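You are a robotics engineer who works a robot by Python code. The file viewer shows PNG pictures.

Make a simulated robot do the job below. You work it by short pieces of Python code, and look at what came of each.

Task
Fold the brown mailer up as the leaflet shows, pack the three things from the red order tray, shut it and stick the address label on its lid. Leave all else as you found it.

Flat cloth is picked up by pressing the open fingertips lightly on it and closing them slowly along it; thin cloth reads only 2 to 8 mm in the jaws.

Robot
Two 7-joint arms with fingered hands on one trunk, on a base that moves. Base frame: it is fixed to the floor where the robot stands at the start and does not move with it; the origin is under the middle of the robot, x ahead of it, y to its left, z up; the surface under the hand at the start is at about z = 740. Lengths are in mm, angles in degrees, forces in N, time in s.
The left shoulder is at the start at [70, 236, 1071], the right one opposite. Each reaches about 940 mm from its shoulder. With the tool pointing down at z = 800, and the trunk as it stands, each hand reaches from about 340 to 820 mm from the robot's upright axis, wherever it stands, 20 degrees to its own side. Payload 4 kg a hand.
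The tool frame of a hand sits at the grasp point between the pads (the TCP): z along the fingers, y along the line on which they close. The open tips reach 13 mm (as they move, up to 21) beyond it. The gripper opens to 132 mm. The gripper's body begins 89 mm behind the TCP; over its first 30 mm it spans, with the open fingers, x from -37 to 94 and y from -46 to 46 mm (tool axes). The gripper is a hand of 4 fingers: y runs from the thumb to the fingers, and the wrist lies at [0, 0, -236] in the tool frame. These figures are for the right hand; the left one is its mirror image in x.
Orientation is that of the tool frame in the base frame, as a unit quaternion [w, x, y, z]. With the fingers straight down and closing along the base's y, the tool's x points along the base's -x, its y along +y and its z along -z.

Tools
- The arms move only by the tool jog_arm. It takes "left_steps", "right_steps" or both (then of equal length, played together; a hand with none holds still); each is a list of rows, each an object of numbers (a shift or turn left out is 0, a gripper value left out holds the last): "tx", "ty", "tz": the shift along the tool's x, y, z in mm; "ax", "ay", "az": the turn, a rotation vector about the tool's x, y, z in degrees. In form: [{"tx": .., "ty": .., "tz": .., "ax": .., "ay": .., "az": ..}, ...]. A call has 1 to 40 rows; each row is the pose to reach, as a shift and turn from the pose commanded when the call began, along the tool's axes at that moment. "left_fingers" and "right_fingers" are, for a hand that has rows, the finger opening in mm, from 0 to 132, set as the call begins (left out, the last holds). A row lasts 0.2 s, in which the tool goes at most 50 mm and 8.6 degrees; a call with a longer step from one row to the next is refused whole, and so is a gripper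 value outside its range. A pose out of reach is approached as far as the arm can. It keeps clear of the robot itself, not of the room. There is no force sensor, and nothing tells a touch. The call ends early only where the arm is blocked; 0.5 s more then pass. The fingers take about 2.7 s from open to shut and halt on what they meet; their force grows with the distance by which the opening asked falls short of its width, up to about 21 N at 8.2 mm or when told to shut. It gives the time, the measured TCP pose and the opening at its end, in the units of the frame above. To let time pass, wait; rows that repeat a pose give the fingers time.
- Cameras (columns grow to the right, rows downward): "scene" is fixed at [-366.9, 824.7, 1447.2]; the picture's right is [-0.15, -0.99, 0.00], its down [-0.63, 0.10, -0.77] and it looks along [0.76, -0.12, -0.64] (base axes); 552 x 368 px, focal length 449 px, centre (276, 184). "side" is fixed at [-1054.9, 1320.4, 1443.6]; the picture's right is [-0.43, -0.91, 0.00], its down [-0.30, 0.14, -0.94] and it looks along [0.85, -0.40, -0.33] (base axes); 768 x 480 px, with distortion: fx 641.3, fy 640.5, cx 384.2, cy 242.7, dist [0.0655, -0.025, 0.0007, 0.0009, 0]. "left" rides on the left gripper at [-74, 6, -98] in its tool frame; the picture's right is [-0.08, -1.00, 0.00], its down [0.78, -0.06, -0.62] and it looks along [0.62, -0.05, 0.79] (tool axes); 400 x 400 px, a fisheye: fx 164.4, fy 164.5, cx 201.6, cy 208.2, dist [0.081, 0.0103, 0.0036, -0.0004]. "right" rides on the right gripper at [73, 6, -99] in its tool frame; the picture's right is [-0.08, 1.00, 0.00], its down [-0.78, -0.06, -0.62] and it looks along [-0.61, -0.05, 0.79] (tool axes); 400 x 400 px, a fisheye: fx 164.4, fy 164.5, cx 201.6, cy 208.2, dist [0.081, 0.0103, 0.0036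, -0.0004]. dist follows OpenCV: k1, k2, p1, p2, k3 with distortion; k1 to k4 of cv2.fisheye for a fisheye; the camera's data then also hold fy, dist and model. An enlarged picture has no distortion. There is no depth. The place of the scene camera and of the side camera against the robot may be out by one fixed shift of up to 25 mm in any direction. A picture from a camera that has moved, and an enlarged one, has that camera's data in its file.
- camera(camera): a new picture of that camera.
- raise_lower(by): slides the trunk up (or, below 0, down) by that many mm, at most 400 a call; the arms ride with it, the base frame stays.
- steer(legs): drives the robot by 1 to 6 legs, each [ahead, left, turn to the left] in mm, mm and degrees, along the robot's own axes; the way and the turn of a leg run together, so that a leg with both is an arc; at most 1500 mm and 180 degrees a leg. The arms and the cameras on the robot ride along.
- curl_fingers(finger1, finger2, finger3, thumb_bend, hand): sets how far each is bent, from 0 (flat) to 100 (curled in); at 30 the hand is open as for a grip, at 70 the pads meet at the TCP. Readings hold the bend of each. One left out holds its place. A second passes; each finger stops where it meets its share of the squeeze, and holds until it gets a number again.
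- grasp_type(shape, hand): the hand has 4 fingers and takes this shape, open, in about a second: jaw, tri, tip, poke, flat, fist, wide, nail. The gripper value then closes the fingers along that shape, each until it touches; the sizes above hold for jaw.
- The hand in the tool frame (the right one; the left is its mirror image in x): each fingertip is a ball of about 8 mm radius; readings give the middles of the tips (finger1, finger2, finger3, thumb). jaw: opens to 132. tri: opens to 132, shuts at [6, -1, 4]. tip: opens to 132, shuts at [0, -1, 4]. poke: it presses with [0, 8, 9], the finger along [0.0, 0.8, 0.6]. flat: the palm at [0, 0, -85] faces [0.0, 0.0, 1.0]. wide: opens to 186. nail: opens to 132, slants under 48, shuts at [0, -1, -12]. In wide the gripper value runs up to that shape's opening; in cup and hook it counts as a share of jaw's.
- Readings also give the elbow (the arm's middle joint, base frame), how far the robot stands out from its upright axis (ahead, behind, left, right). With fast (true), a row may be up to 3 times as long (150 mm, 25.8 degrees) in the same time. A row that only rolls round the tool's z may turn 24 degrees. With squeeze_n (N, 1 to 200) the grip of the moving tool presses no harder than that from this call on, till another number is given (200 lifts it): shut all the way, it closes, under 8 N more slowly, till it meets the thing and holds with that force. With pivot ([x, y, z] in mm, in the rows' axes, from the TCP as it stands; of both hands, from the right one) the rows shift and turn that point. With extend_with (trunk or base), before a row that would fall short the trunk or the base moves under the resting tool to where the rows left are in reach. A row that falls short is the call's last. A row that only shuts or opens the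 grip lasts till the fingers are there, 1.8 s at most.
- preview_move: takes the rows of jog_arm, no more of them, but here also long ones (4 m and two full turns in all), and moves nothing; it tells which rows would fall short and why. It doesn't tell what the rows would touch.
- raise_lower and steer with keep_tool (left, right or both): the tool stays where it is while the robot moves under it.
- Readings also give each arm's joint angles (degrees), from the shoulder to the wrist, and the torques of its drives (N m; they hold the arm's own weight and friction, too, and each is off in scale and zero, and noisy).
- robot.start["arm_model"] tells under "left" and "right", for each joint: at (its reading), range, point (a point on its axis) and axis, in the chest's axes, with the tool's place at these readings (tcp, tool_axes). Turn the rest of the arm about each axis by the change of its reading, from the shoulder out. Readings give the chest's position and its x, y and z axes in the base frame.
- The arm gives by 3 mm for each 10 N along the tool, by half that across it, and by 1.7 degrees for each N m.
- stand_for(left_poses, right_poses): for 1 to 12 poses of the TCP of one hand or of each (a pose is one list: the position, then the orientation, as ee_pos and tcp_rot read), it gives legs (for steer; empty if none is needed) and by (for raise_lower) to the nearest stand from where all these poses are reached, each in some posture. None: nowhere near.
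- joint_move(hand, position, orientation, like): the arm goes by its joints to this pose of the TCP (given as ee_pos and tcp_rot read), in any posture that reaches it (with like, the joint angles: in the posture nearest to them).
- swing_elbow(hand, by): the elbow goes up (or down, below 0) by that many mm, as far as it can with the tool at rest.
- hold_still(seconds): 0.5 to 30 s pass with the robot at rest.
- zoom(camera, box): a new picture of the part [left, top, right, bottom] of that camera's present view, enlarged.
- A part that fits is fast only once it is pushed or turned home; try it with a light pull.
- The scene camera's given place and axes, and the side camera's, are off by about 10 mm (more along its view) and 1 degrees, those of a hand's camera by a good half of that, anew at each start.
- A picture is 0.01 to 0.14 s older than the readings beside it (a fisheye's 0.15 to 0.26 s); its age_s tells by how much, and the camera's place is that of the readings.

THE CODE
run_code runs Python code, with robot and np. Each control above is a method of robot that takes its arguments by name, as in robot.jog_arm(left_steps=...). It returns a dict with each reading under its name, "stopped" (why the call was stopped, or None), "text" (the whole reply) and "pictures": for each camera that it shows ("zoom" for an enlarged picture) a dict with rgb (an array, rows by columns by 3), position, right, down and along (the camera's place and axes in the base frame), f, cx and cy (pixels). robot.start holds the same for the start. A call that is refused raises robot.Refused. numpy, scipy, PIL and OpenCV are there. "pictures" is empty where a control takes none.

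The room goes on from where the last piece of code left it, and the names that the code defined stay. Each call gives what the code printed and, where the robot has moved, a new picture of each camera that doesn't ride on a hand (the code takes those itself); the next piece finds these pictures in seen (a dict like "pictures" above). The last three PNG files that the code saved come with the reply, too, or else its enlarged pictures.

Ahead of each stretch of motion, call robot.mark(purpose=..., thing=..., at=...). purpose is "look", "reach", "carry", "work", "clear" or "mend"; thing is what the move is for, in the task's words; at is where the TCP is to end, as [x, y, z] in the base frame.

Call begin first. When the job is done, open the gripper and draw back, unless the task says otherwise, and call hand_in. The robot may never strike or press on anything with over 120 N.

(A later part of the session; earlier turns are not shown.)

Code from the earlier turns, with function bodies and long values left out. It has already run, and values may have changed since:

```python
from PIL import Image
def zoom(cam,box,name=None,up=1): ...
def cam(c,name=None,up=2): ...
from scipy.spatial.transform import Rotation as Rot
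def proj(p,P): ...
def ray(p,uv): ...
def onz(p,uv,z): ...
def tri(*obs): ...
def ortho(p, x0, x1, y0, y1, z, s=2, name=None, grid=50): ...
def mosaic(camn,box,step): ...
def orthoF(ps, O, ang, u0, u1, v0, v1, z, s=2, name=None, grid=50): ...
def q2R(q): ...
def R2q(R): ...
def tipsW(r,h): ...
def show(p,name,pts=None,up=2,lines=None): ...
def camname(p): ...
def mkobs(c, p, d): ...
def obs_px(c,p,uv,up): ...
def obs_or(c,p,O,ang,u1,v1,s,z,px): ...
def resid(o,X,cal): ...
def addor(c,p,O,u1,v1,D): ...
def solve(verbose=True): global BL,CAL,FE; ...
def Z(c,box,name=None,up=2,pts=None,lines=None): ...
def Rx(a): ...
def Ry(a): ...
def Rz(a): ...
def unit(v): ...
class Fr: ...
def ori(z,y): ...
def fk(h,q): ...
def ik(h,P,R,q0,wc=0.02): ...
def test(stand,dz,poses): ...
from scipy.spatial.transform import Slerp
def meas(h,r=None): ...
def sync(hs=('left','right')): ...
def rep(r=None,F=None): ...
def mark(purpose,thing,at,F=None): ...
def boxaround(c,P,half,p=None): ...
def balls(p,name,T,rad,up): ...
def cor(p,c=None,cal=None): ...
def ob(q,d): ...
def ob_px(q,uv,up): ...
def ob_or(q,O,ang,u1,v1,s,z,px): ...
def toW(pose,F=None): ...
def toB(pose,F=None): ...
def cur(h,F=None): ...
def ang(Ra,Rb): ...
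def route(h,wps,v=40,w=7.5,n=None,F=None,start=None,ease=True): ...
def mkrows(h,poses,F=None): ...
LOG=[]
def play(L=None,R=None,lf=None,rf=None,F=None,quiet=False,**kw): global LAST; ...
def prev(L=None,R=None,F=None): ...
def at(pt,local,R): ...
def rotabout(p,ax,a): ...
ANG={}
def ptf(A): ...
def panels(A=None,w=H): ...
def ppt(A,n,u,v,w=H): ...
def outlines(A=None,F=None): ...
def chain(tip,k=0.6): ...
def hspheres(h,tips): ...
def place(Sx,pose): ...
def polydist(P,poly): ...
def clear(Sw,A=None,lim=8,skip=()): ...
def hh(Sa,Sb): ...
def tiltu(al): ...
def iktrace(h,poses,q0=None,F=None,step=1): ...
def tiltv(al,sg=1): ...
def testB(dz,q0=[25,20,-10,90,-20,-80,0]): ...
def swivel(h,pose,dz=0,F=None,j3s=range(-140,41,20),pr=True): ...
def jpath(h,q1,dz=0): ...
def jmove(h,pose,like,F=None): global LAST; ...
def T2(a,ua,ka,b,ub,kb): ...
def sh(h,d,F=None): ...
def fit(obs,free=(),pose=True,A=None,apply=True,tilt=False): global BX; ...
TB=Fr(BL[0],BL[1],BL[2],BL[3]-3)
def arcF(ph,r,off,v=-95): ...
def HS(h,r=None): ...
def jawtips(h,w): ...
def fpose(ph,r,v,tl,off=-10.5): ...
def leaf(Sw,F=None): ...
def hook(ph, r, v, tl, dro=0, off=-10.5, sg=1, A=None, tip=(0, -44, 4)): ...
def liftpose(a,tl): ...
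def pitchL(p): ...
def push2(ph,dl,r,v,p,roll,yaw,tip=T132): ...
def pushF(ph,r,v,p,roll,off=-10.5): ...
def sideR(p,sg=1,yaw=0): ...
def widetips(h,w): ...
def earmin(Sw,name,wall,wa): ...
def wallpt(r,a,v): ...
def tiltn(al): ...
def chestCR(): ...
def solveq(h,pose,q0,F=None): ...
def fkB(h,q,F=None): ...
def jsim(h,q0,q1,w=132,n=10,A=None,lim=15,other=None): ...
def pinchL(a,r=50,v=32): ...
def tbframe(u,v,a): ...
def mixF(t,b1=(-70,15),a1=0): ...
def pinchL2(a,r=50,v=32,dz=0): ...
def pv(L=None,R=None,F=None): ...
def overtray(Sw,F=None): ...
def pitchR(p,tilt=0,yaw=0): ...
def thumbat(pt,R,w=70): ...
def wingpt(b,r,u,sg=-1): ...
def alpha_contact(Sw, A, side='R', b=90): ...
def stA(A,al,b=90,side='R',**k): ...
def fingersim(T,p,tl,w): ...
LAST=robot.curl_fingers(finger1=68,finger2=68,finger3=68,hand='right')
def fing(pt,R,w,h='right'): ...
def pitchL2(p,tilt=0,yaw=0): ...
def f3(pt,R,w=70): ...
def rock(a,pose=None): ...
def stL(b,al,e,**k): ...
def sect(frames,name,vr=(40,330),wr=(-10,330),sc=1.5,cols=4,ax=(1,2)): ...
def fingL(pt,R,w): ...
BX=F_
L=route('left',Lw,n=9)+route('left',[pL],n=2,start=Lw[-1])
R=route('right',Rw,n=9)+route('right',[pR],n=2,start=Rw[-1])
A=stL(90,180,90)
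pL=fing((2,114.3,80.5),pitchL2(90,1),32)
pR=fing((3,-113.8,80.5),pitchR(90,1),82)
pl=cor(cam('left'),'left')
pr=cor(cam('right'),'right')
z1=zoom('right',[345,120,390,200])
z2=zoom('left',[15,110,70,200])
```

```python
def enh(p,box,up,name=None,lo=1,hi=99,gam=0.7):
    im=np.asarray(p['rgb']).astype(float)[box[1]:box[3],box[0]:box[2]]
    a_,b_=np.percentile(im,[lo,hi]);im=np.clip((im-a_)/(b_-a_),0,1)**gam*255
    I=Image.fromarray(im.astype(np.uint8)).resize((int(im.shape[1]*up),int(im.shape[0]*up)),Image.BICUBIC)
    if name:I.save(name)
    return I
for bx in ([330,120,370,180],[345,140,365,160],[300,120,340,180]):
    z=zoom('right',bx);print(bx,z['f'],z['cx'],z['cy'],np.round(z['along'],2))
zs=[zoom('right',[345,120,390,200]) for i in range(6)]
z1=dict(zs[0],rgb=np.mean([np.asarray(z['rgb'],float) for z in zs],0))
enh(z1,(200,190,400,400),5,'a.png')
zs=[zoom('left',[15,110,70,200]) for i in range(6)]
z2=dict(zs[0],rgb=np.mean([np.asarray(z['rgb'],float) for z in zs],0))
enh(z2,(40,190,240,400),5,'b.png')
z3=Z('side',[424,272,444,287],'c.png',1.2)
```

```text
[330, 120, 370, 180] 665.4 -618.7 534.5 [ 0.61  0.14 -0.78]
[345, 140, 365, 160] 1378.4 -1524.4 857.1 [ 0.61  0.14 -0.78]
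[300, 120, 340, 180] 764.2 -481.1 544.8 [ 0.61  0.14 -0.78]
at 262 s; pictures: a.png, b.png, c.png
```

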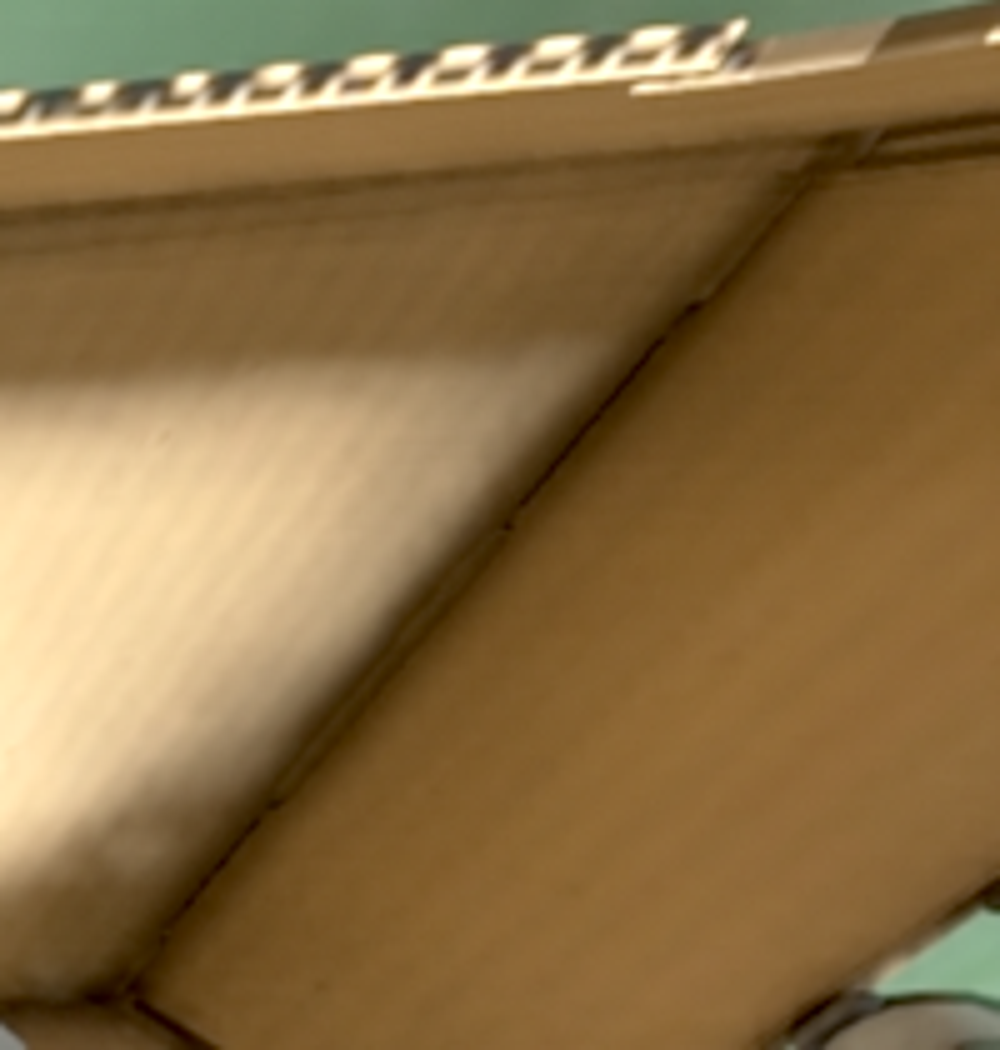

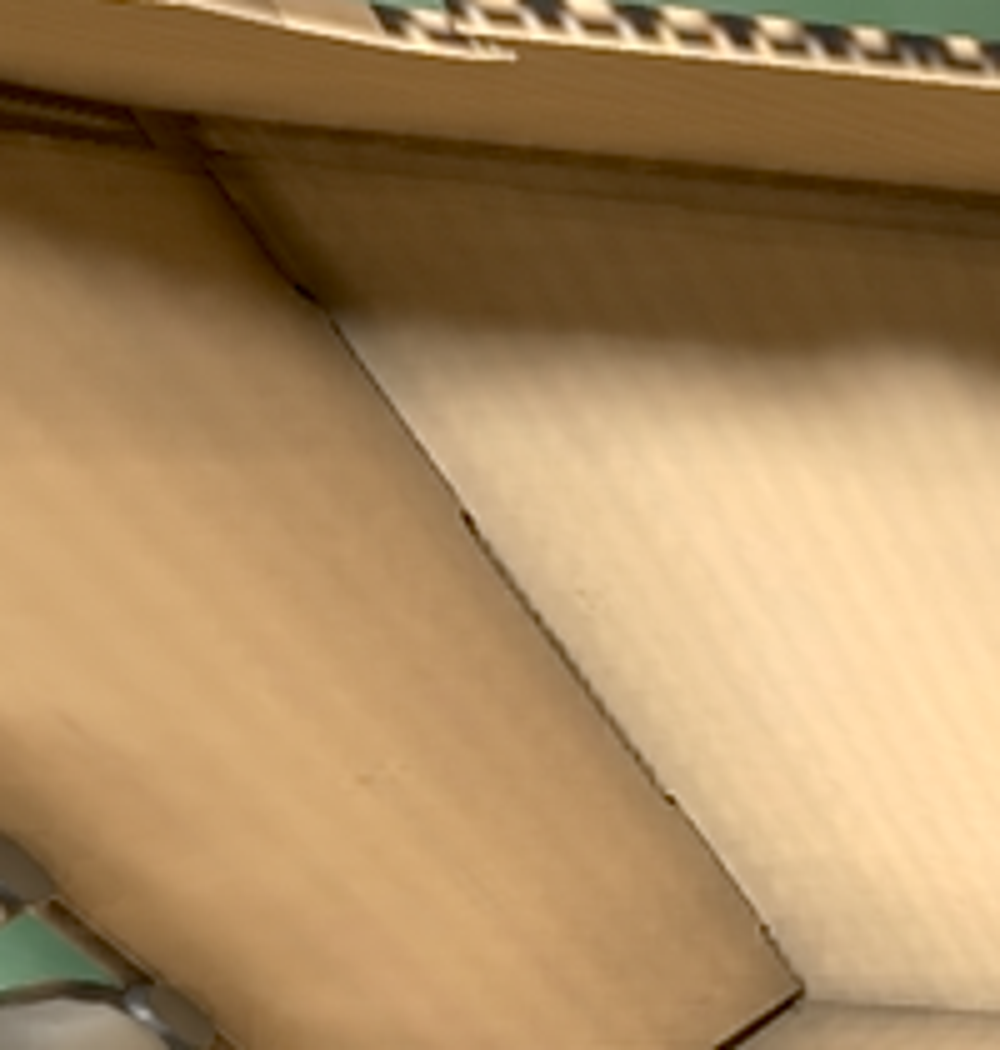

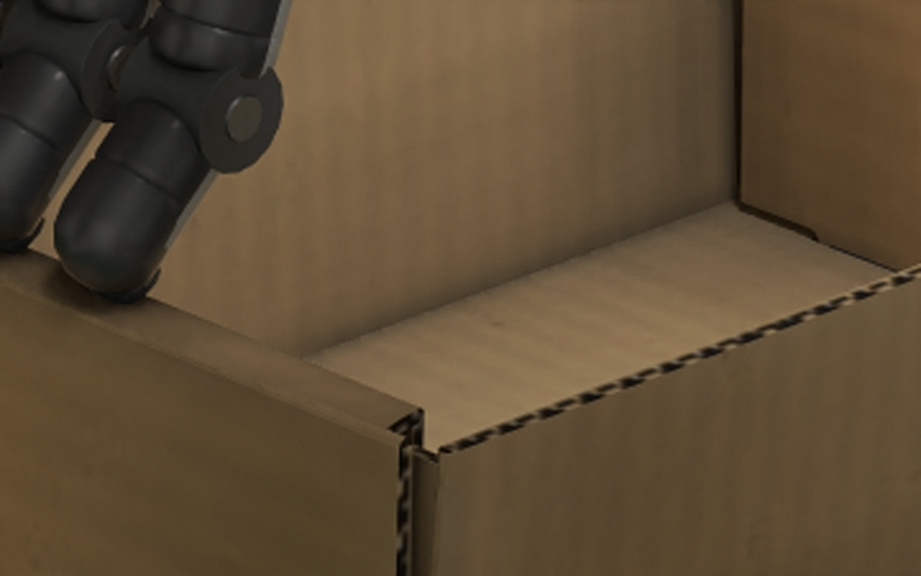

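```python
def zat(c,P,r,n=4,base=None):
    p=base or cor(cam(c),c);uv=proj(p,[P])[0]
    bx=[int(round(uv[0]-r)),int(round(uv[1]-r)),int(round(uv[0]+r)),int(round(uv[1]+r))]
    zs=[zoom(c,bx) for i in range(n)]
    z=cor(zs[0],c);z=dict(z,rgb=np.mean([np.asarray(q['rgb'],float) for q in zs],0));return z
ims=[]
for c,sg in (('right',1),('left',-1)):
    for u in (-25,25):
        z=zat(c,BX.w((u,sg*110,3)),9);ims.append(enh(z,(0,0,400,400),1.4));print(c,u,z['f'])
im=Image.new('RGB',(1120,1120))
for i,I in enumerate(ims): im.paste(I,((i%2)*560,(i//2)*560))
im.save('a.png')
```

```text
right -25 1139.1
right 25 1466.5
left -25 1289.1
left 25 1492.2
at 262 s; pictures: a.png
```

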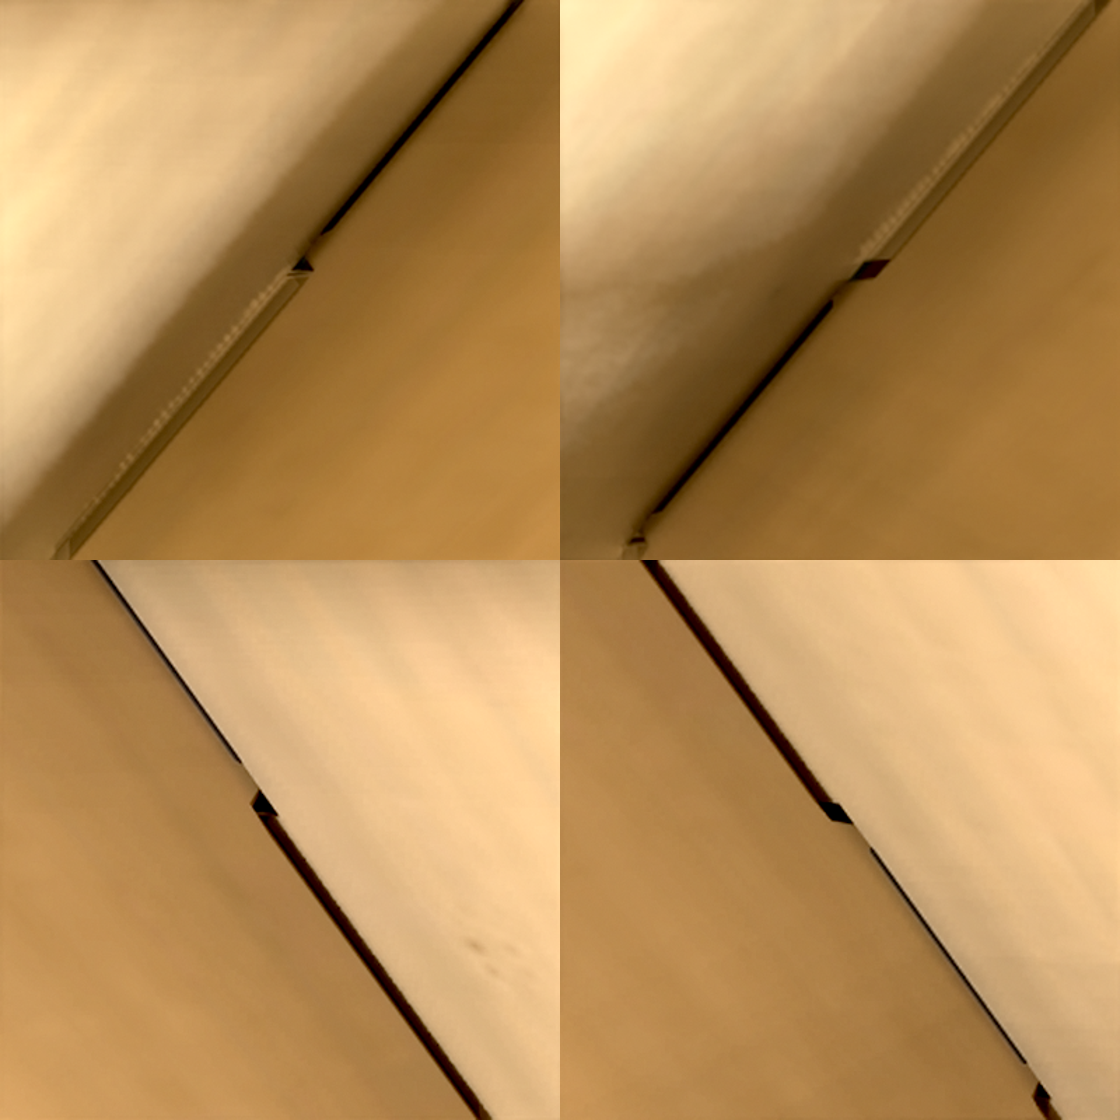

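```python
ts=Z('side',[470,215,570,275],'a.png',1.6)
tr1=zat('right',TB.w((80,-410,15)),48,n=2);show(tr1,'b.png',None,2.5)
sc=Z('scene',[440,110,540,180],'c.png',1.6)
print(ts['rgb'].shape,tr1['f'])
```

```text
(480, 768, 3) 330.9
at 262 s; pictures: a.png, b.png, c.png
```

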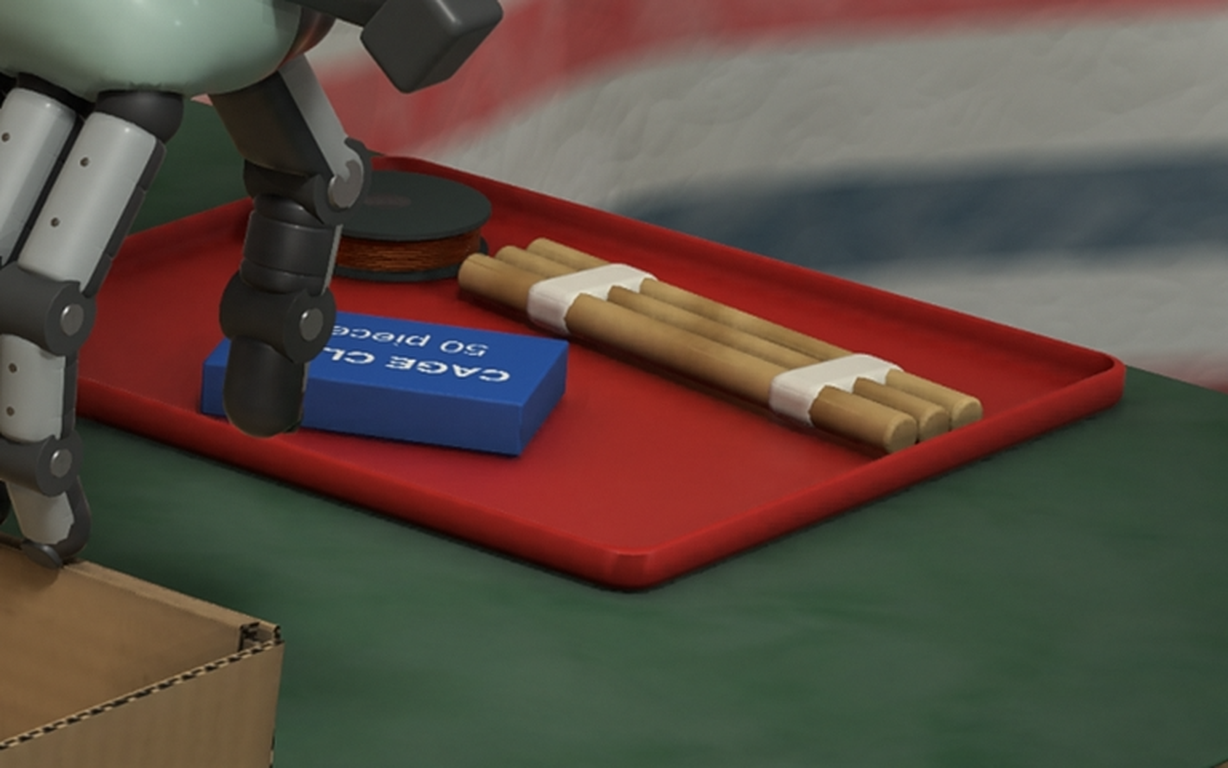

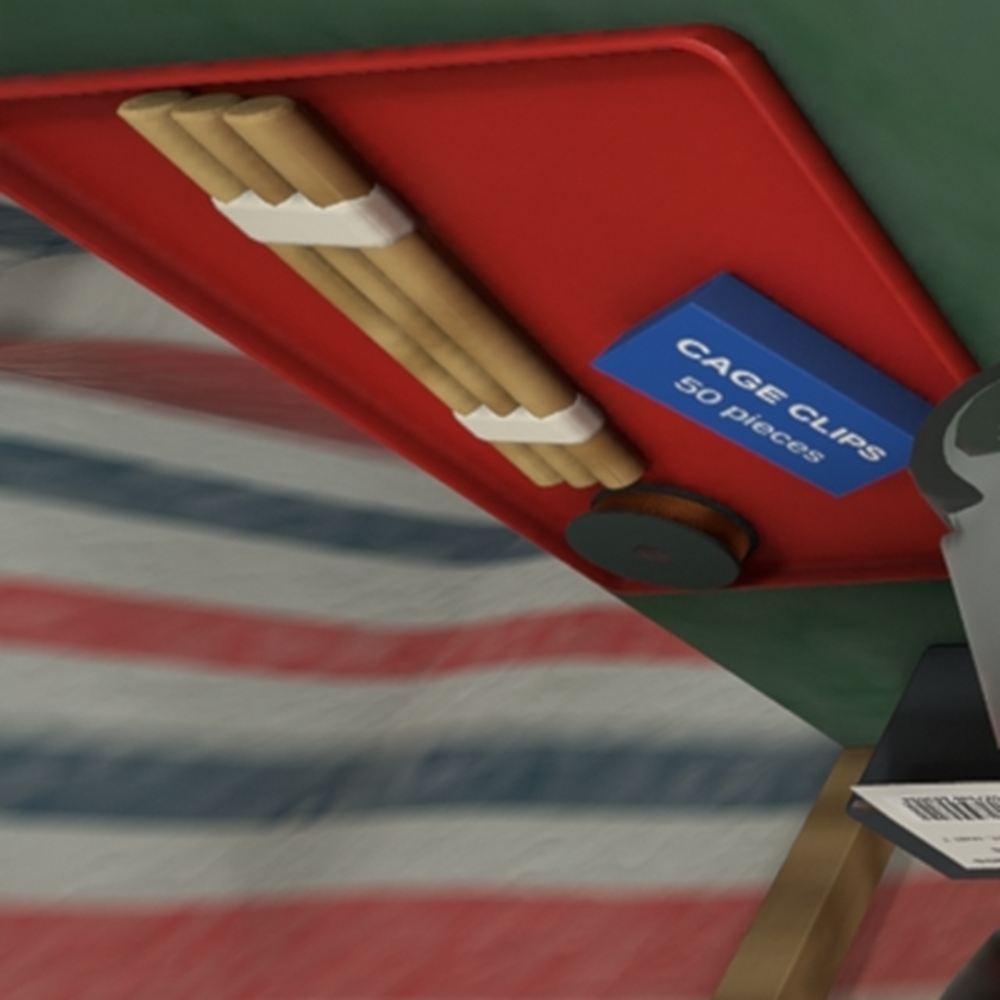

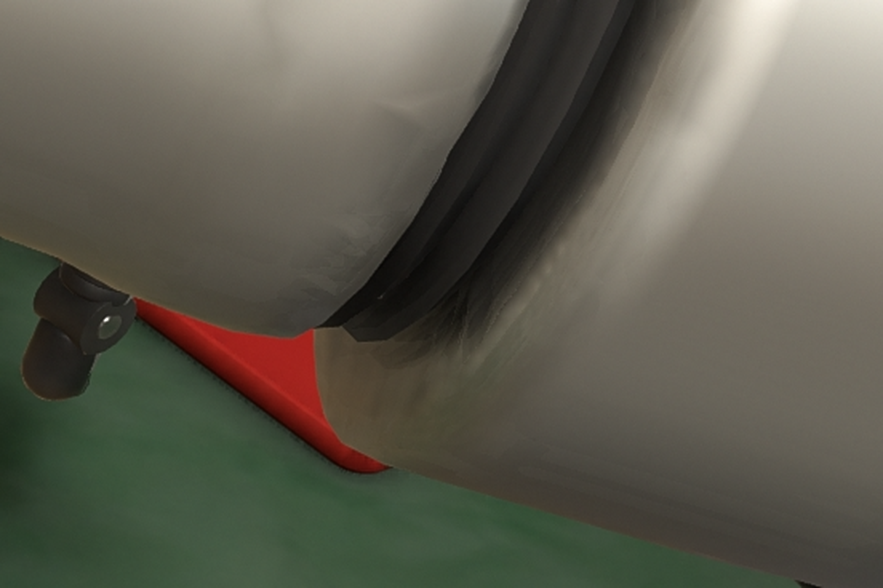

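```python
def OW(p,uv,up,w,F=None):
    F=F or TB
    o,d=ray(p,(uv[0]/up-.5,uv[1]/up-.5));z=F.o[2]+w;return F.b(o+d*(z-o[2])/d[2])
for n,uv,w in [('blue b1',(518,456),3),('blue b2',(566,392),3),('blue b3',(202,413),3),('blue t1',(521,407),20),('t2',(568,341),20),('t3',(203,367),20),('d1',(903,434),10),('d2',(935,421),10),('d3',(967,412),10),('d1far',(470,272),10),('d1fartop',(474,254),17),('d3fartop',(541,238),17),('spool',(388,203),20),('trayFL',(630,590),0),('trayFR',(1122,397),0)]:
    print('side',n,OW(ts,uv,1.6,w).round(1))
for n,uv,w in [('blue t1',(692,303),20),('t2',(592,364),20),('t4',(838,497),20),('b1',(725,273),3),('d1',(257,110),10),('d2',(207,106),10),('d3',(152,103),10),('d1far',(615,488),17),('d3far',(545,487),17),('spool',(652,553),20),('trayFL',(725,30),3)]:
    print('right',n,OW(tr1,uv,2.5,w).round(1))
print(T2(ts,(521,407),1.6,tr1,(692,303),2.5))
for ua,ub in [((521,407),(692,303)),((518,456),(725,273)),((568,341),(592,364)),((903,434),(257,110)),((388,203),(652,553))]:
    r=T2(ts,ua,1.6,tr1,ub,2.5);P=r[0] if isinstance(r,tuple) else r;print(TB.b(P).round(1))
```

```text
side blue b1 [  31.3 -360.3    3. ]
side blue b2 [  53.6 -409.8    3. ]
side blue b3 [ 107.3 -325.5    3. ]
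side blue t1 [  25.3 -352.    20. ]
side t2 [  49.1 -403.    20. ]
side t3 [ 100.  -315.6   20. ]
side d1 [ -36.5 -431.5   10. ]
side d2 [ -36.2 -446.    10. ]
side d3 [ -37.7 -458.1   10. ]
side d1far [ 120.  -453.9   10. ]
side d1fartop [ 116.2 -450.    17. ]
side d3fartop [ 112.5 -474.8   17. ]
side spool [ 154.4 -460.8   20. ]
side trayFL [ -42.8 -309.     0. ]
side trayFR [ -42.4 -523.     0. ]
right blue t1 [  21.4 -347.1   20. ]
right t2 [  42.1 -392.5   20. ]
right t4 [ 114.  -358.6   20. ]
right b1 [  24.5 -351.8    3. ]
right d1 [ -41.5 -421.5   10. ]
right d2 [ -43.6 -432.3   10. ]
right d3 [ -45.5 -444.3   10. ]
right d1far [ 104.8 -435.5   17. ]
right d3far [ 101.8 -458.5   17. ]
right spool [ 140.7 -445.9   20. ]
right trayFL [ -49.4 -302.2    3. ]
(array([520.7 , 140.63, 766.44]), [0.18439776757264797, 0.18439776757253726])
[  17.7 -341.3   24.5]
[  18.6 -342.7   10.6]
[  33.5 -379.8   28.9]
[ -42.9 -419.8   13. ]
[ 104.2 -397.4   45.6]
at 262 s; pictures: none, as the robot has not moved
```

```python
for w_ in (20,40,50,56,66,84,96):
    J=chain([0,w_/2+8,5,1]);Jt=chain([0,-w_/2-9.5,4,0])
    print(w_,[j[1:].round(0).tolist() for j in J],[j[1:].round(0).tolist() for j in Jt])
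print(LAST['text'][:1500])
```

```text
20 [[27.0, -89.0], [47.0, -41.0], [34.0, -10.0], [18.0, 5.0]] [[-27.0, -89.0], [-48.0, -42.0], [-36.0, -10.0], [-20.0, 4.0]]
40 [[27.0, -89.0], [52.0, -43.0], [43.0, -11.0], [28.0, 5.0]] [[-27.0, -89.0], [-53.0, -44.0], [-45.0, -12.0], [-30.0, 4.0]]
50 [[27.0, -89.0], [54.0, -45.0], [47.0, -12.0], [33.0, 5.0]] [[-27.0, -89.0], [-56.0, -46.0], [-49.0, -13.0], [-34.0, 4.0]]
56 [[27.0, -89.0], [56.0, -46.0], [49.0, -13.0], [36.0, 5.0]] [[-27.0, -89.0], [-57.0, -46.0], [-51.0, -14.0], [-37.0, 4.0]]
66 [[27.0, -89.0], [57.0, -47.0], [53.0, -14.0], [41.0, 5.0]] [[-27.0, -89.0], [-58.0, -48.0], [-55.0, -14.0], [-43.0, 4.0]]
84 [[27.0, -89.0], [60.0, -48.0], [59.0, -15.0], [50.0, 5.0]] [[-27.0, -89.0], [-61.0, -50.0], [-61.0, -16.0], [-51.0, 4.0]]
96 [[27.0, -89.0], [61.0, -49.0], [63.0, -16.0], [56.0, 5.0]] [[-27.0, -89.0], [-62.0, -50.0], [-64.0, -17.0], [-58.0, 4.0]]
clock: 262.2
left_ee_pos: [309.2, 633.3, 833.2]
left_tcp_rot: [0.0, 0.99, 0.144, 0.01]
left_gripper_width: 32.7
left_shape: wide
left_bend: [62.0, 61.0, 61.0, 60.0]
left_fingertips: [[-22.7, 21.8, 3.8], [-0.6, 22.7, 4.6], [22.9, 24.1, 4.9], [-0.3, -27.3, 3.7]]
left_joint angles: [101.1, 47.0, -120.9, 108.4, -65.2, -0.7, 59.4]
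left_joint torques: [18.97, -1.13, 3.68, -0.54, -0.24, 0.11, -0.05]
left_elbow: [91.5, 782.8, 1261.5]
right_ee_pos: [394.3, 347.1, 830.9]
right_tcp_rot: [0.006, -0.145, 0.989, 0.005]
right_gripper_width: 82.2
right_shape: jaw
right_bend: [45.0, 45.0, 45.0, 45.0]
right_fingertips: [[22.6, 48.4, 5.4], [0.1, 49.2, 5.4], [-23.2, 48.6, 5.0], [-0.2, -50.8, 2.8]]
right_joint angles: [94.7, 14.2, -111.4, 97.3, -68.7, 1.1, 82.6]
right_joint torques: [16.47, 0.85, 4.63, -0.71, -0.07, 0.17, 0.08]
right_elbow: [394.1, 76.2, 1244.9]
left joints allow a turn about the tool's z of: [240.0, -110.0]
right joints allow a turn about the tool's z of: [90.0, -270.0]
trunk travel left (down, up): [-710.0, 230.0]
robot x, y, heading: [-89.7, 239.9, 16.6]
stands out: [541.0, 288.0, 553.0, 362.0]
chest position: [-82.2, 241.1, 1229.3]
chest axes: [[0.9584, 0.2854, -0.0026], [-0.2854, 0.9584, -0.0002], [0.0024, 0.0009, 1.0]]
at 262 s; pictures: none, as the robot has not moved
```

```python
A=stL(90,180,90);A.update(spineR=90,innerR=90)
a=Z('side',[370,165,510,325],'c.png',1.5)
print(a['rgb'].shape)
def lidfr(phi,back=85.5):
    H_=np.array([76+75*np.cos(np.radians(back)),0,1.5+75*np.sin(np.radians(back))]);p=np.radians(phi)
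    return H_,np.array([-np.cos(p),0,np.sin(p)]),np.array([-np.sin(p),0,-np.cos(p)])
EV=np.array([0,1.,0])
def stLid(phi,th=0,tau=0,thR=None):
    return dict(ANG,sideL=90,spineL=90,innerL=90,sideR=90,spineR=90,innerR=90,lid=180-phi-ANG['back'],dustL=th,dustR=th if thR is None else thR,tuck=tau)
def flapP(sg,phi,th,s0=98,d0=40,kap=45,lag=0):
    H_,el,en=lidfr(phi,ANG['back']);t=np.radians(th);f=sg*EV*np.cos(t)+en*np.sin(t);m=en*np.cos(t)-sg*EV*np.sin(t);k=np.radians(kap)
    return (H_+s0*el+sg*106.2*EV+d0*f,ori(-(el*np.cos(k)+f*np.sin(k)),m))
def tuckP(sg,phi,tau,v0=70,r0=42,kap=40):
    H_,el,en=lidfr(phi,ANG['back']);t=np.radians(tau);f=el*np.cos(t)+en*np.sin(t);m=en*np.cos(t)-el*np.sin(t);k=np.radians(kap)
    return (H_+149*el+sg*v0*EV+r0*f,ori(-(f*np.cos(k)+sg*EV*np.sin(k)),m))
HSx={(h,w):hspheres(h,jawtips(h,w)) for h in ('left','right') for w in (3,30,40)}
for phi,th,kap in [(80,0,45),(80,45,45),(80,95,45),(65,95,45),(55,95,40),(48,95,35),(48,95,45),(42,92,35)]:
    for w_ in (3,30):
        Sw=place(HSx['left',w_],flapP(1,phi,th,kap=kap));print(phi,th,kap,w_,clear(Sw,stLid(phi,th,50),9,skip=('dustL',)))
for phi,tau in [(80,0),(82,50),(85,105)]:
    Sw=place(HSx['right',3],tuckP(-1,phi,tau));print(phi,tau,clear(Sw,stLid(phi,0,tau),12,skip=('tuck',)),clear(Sw[Sw[:,4]==4],stLid(phi,0,tau),12))
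```

```text
(480, 768, 3)
80 0 45 3 {}
80 0 45 30 {}
80 45 45 3 {}
80 45 45 30 {}
80 95 45 3 {}
80 95 45 30 {'lid': ('tip3', 8.6)}
65 95 45 3 {}
65 95 45 30 {'lid': ('tip3', 8.6)}
55 95 40 3 {'lid': ('tip3', 8.8)}
55 95 40 30 {'lid': ('tip3', 7.6)}
48 95 35 3 {'lid': ('tip3', 8.0), 'tuck': ('f3', 6.6)}
48 95 35 30 {'lid': ('tip3', 6.7), 'tuck': ('f3', 6.6)}
48 95 45 3 {}
48 95 45 30 {'lid': ('tip3', 8.6)}
42 92 35 3 {'lid': ('tip3', 8.5), 'tuck': ('f3', 8.1)}
42 92 35 30 {'lid': ('tip3', 8.0), 'tuck': ('f3', 8.1)}
80 0 {} {}
82 50 {} {}
85 105 {'lid': ('tip1', 10.7)} {}
at 262 s; pictures: c.png
```

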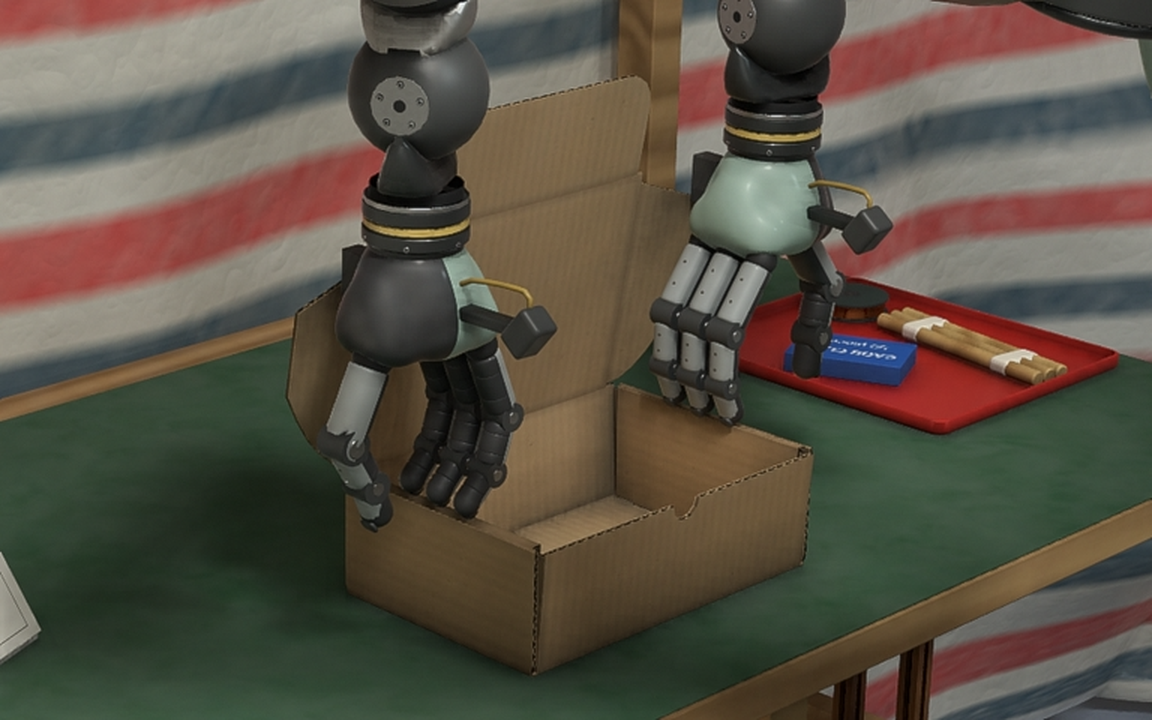

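```python
def tb2(P,R):  # table-frame pose -> box-frame pose
    return toB(toW((np.asarray(P,float),R),TB),BX)
def back(Pz,d): return (Pz[0]-d*Pz[1][:,2],Pz[1])
def chk(h,rows,w,A,lim=6,skip=(),Sx=None):
    Sx=hspheres(h,jawtips(h,w)) if Sx is None else Sx
    for i,p in enumerate(rows):
        c=clear(place(Sx,p),A(i) if callable(A) else A,lim,skip)
        if c: print(' ',h,i,p[0].round(0),c)
A=stLid(80)
wait=back(flapP(1,80,0),75)
R0=cur('left')[1]
mid=Slerp([0,1],Rot.from_matrix([R0,wait[1]]))
Lw=[(np.array([2,140,104.]),R0),(np.array([0,185,150.]),mid(.25).as_matrix()),(np.array([20,212,200.]),mid(.7).as_matrix()),wait]
L=route('left',Lw,v=35,w=8)
hov=tb2((60,-362,105),pitchR(90,4,24))
Rw=[(np.array([3,-163,104.]),cur('right')[1]),(np.array([20,-260,135.]),pitchR(90,4,6)),hov]
R=route('right',Rw,n=len(L))
print(len(L),wait[0].round(0),pv(L,R));chk('left',L,32,A);chk('right',R,82,A)
```

```text
15 [ 56. 199. 225.] every row is in reach
  right 0 [   3. -163.   96.] {'sideR': ('tip1', 5.5), 'spineR': ('tip1', 4.9), 'innerR': ('tip1', 5.2)}
at 262 s; pictures: scene, side
```

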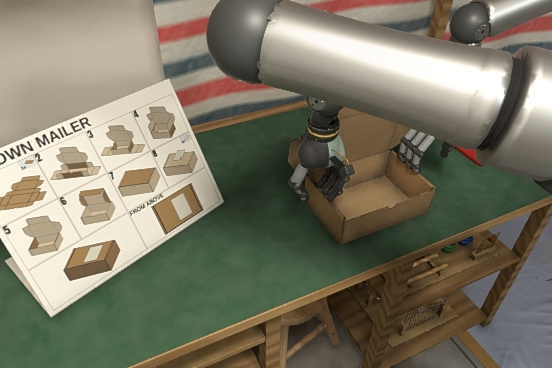

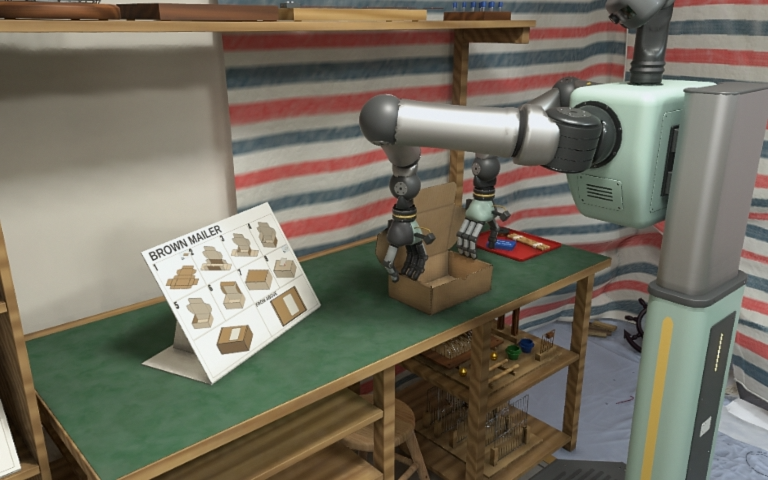

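```python
mark('reach','box of cage clips in the red order tray',hov[0])
play(L=L,R=R)
pr=cor(cam('right'),'right'); show(pr,'a.png',None,2.5);ptr3=pr
a=Z('side',[370,165,570,325],'c.png',1.5)
```

```text
left tcp [ 54.8 198.1 225.7] err [-0.9 -1.1  0.7] [-0.1 -0.2 -0.2] w 32.2 q [ 108   72 -120   92  -48   43  -62] elb [-284.  430.  520.]
   tips [[34.5, 210.6, 201.5], [31.2, 195.7, 218.1], [28.8, 178.5, 234.1], [82.2, 195.6, 227.8]]
right tcp [ 108.  -416.9  105.7] err [ 0.9 -1.   0.7] [0.1 0.3 0. ] w 82.4 q [ 101   40 -122   86  -62    8   22] elb [-138. -567.  531.]
   tips [[68.0, -381.3, 98.1], [88.1, -371.9, 100.5], [109.5, -363.0, 102.4], [129.1, -463.1, 102.8]]
at 266 s; pictures: scene, side, a.png, c.png
```

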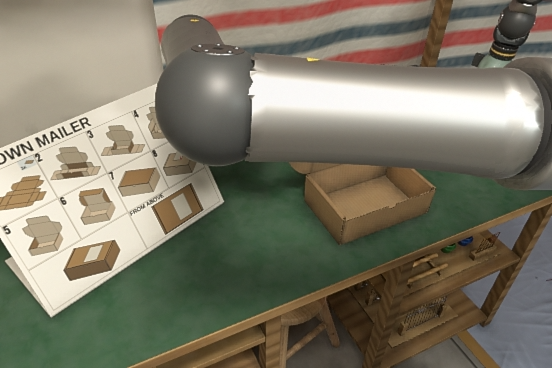

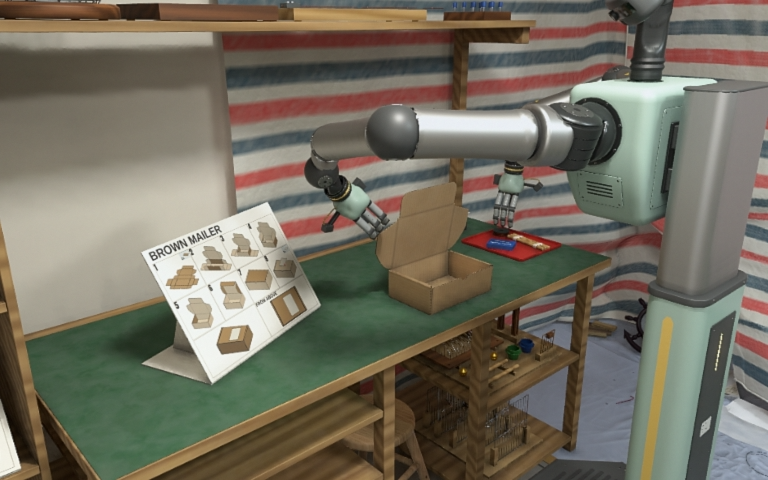

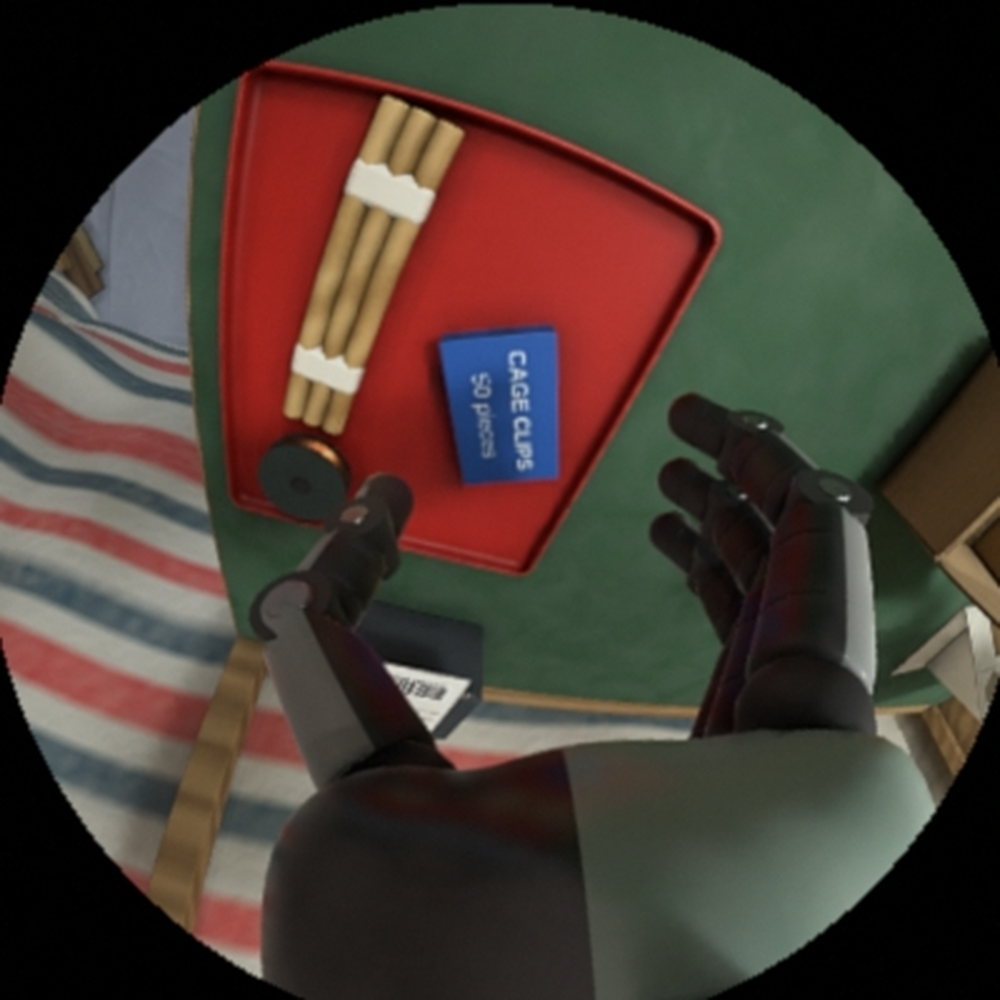

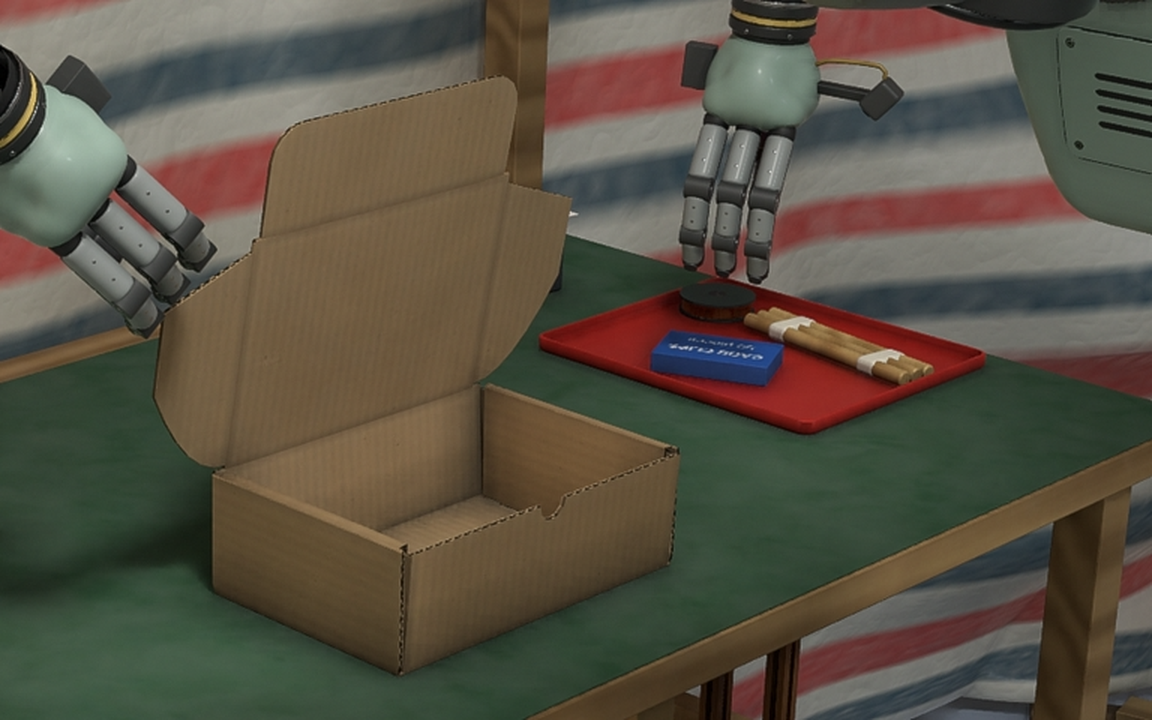

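```python
tr2=zat('right',TB.w((95,-410,15)),62,n=2);show(tr2,'a.png',None,2.5)
tr3=zat('right',TB.w((30,-450,10)),75,n=2);show(tr3,'b.png',None,2.5)
ts=Z('side',[470,215,570,275],'c.png',1.6)
```

```text
at 266 s; pictures: a.png, b.png, c.png
```

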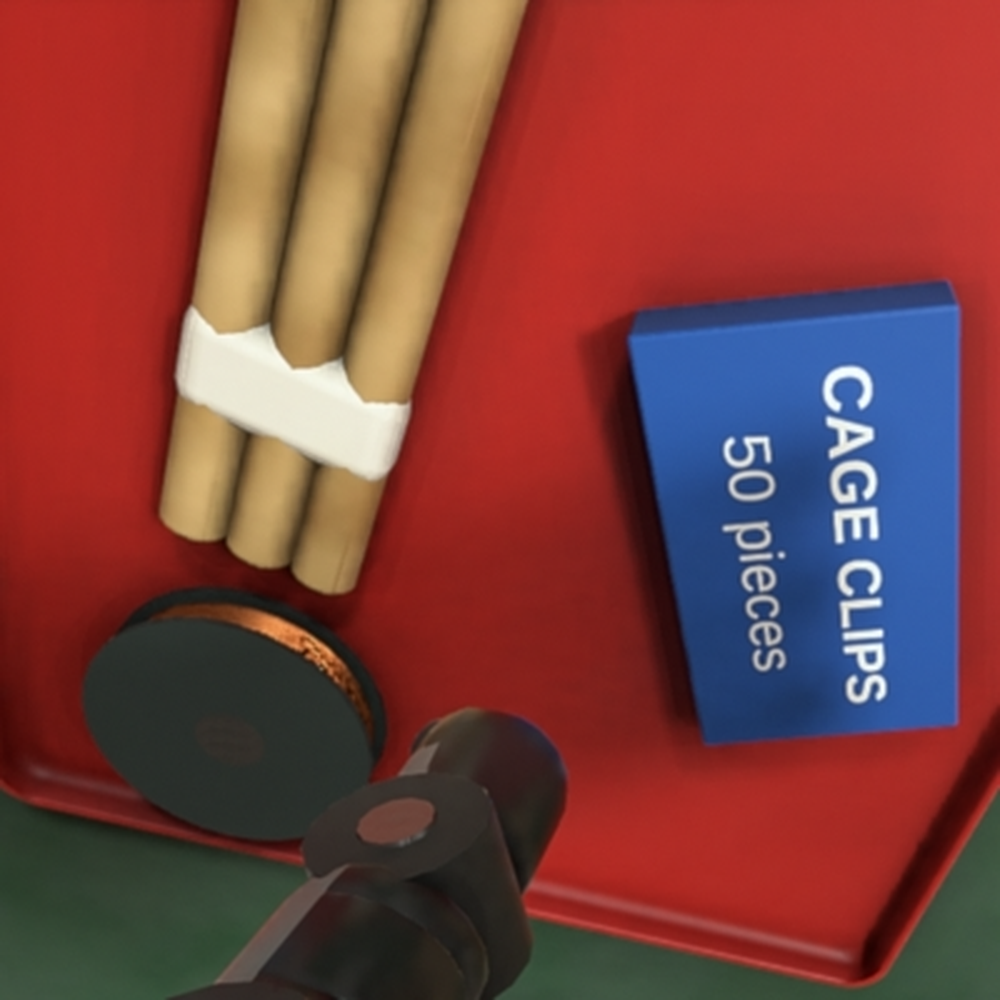

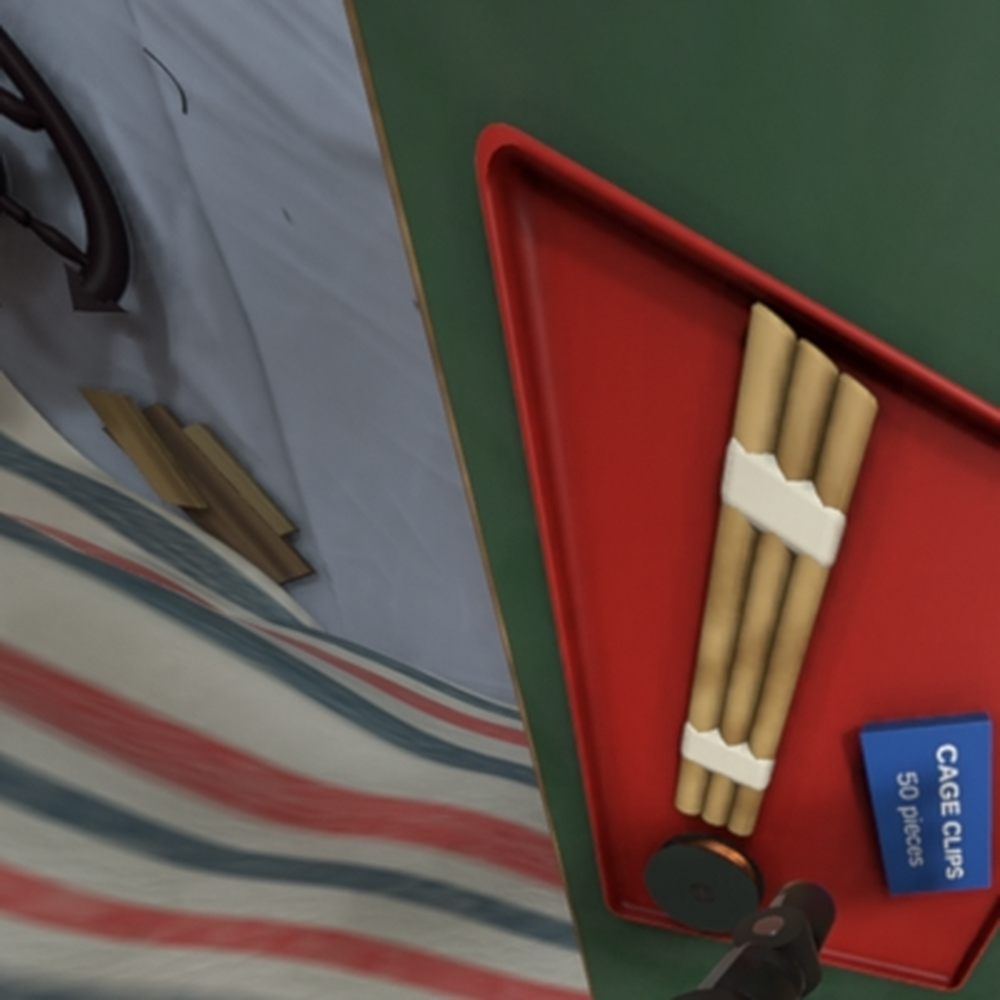

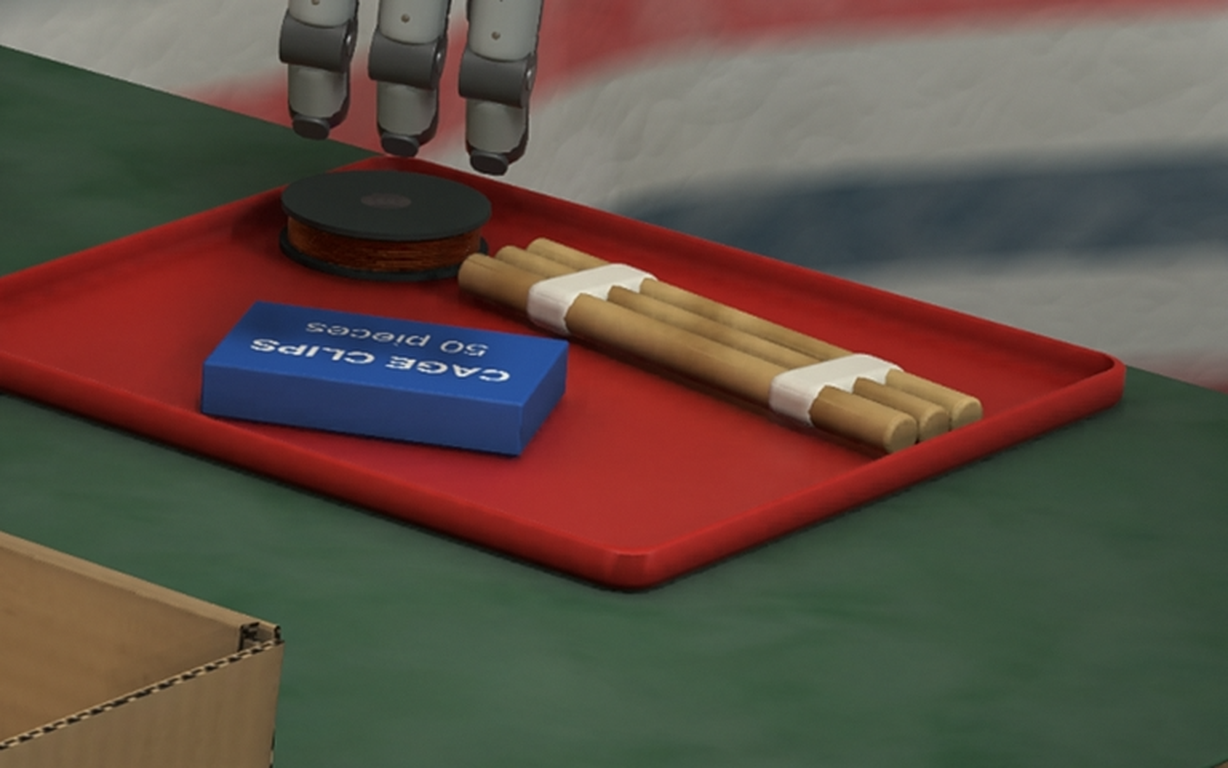

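```python
def T3(*obs):
    X,r=tri(*[(p,(uv[0]/k-.5,uv[1]/k-.5)) for p,uv,k in obs]);return TB.b(X).round(1),np.round(r,1)
for n,s_,h_,h1 in [('t1',(521,407),(959,306),(692,303)),('t2',(568,341),(631,336),(592,364)),('t4',(256,302),(706,744),(838,497)),('t3',(203,367),(958,724),None),('b1',(518,456),(947,282),(725,273)),('b2',(566,392),(638,313),None),('spool',(386,201),(230,739),(652,553))]:
    print(n,T3((ts,s_,1.6),(tr2,h_,2.5)),T3((tr1,h1,2.5),(tr2,h_,2.5)) if h1 else '')
print('band',T3((ts,(590,280),1.6),(tr2,(292,395),2.5)),T3((ts,(835,371),1.6),(tr3,(783,508),2.5)))
for n,p,uv,w in [('spoolL',tr2,(84,700),21),('spoolT',tr2,(215,618),21),('spoolB',tr2,(260,838),21),('dfar3',tr2,(160,520),11),('dfar1',tr2,(358,582),11),('dnear3',tr3,(752,305),11),('dnear1',tr3,(878,402),11),('trayFR',tr3,(495,130),14),('trayBR',tr3,(612,912),14),('trayBL',tr2,(872,985),14)]:
    print(n,OW(p,uv,2.5,w).round(1))
```

```text
t1 (array([  28. , -357.2,   17.7]), array([1., 1.])) (array([  27.8, -356.7,   12.7]), array([0.4, 0.4]))
t2 (array([  50.2, -406.1,   18.6]), array([1., 1.])) (array([  51.3, -406.9,   10.9]), array([0.6, 0.6]))
t4 (array([ 126.5, -371. ,   17.9]), array([1., 1.])) (array([ 127.8, -371.1,   11.6]), array([1.7, 1.7]))
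t3 (array([ 104. , -321.6,   17. ]), array([0.8, 0.8])) 
b1 (array([  28.1, -357.6,    4.1]), array([1., 1.])) (array([  28.1, -357.1,   -1.3]), array([0.3, 0.3]))
b2 (array([  50.4, -406.4,    4.4]), array([0.6, 0.6])) 
spool (array([ 158.4, -466.5,   17.7]), array([1., 1.])) (array([ 162.4, -470.1,    8.2]), array([2.5, 2.5]))
band (array([  80.7, -457.7,   16. ]), array([1.9, 1.9])) (array([  -6.5, -445.5,   16.2]), array([1.2, 1.2]))
spoolL [ 153.5 -493.1   21. ]
spoolT [ 125.  -468.6   21. ]
spoolB [ 181.  -458.8   21. ]
dfar3 [ 113.7 -482.    11. ]
dfar1 [ 114.7 -446.    11. ]
dnear3 [ -43.6 -460.    11. ]
dnear1 [ -39.2 -424.5   11. ]
trayFR [ -47.  -514.7   14. ]
trayBR [ 190.9 -515.5   14. ]
trayBL [ 190.6 -306.    14. ]
at 266 s; pictures: none, as the robot has not moved
```

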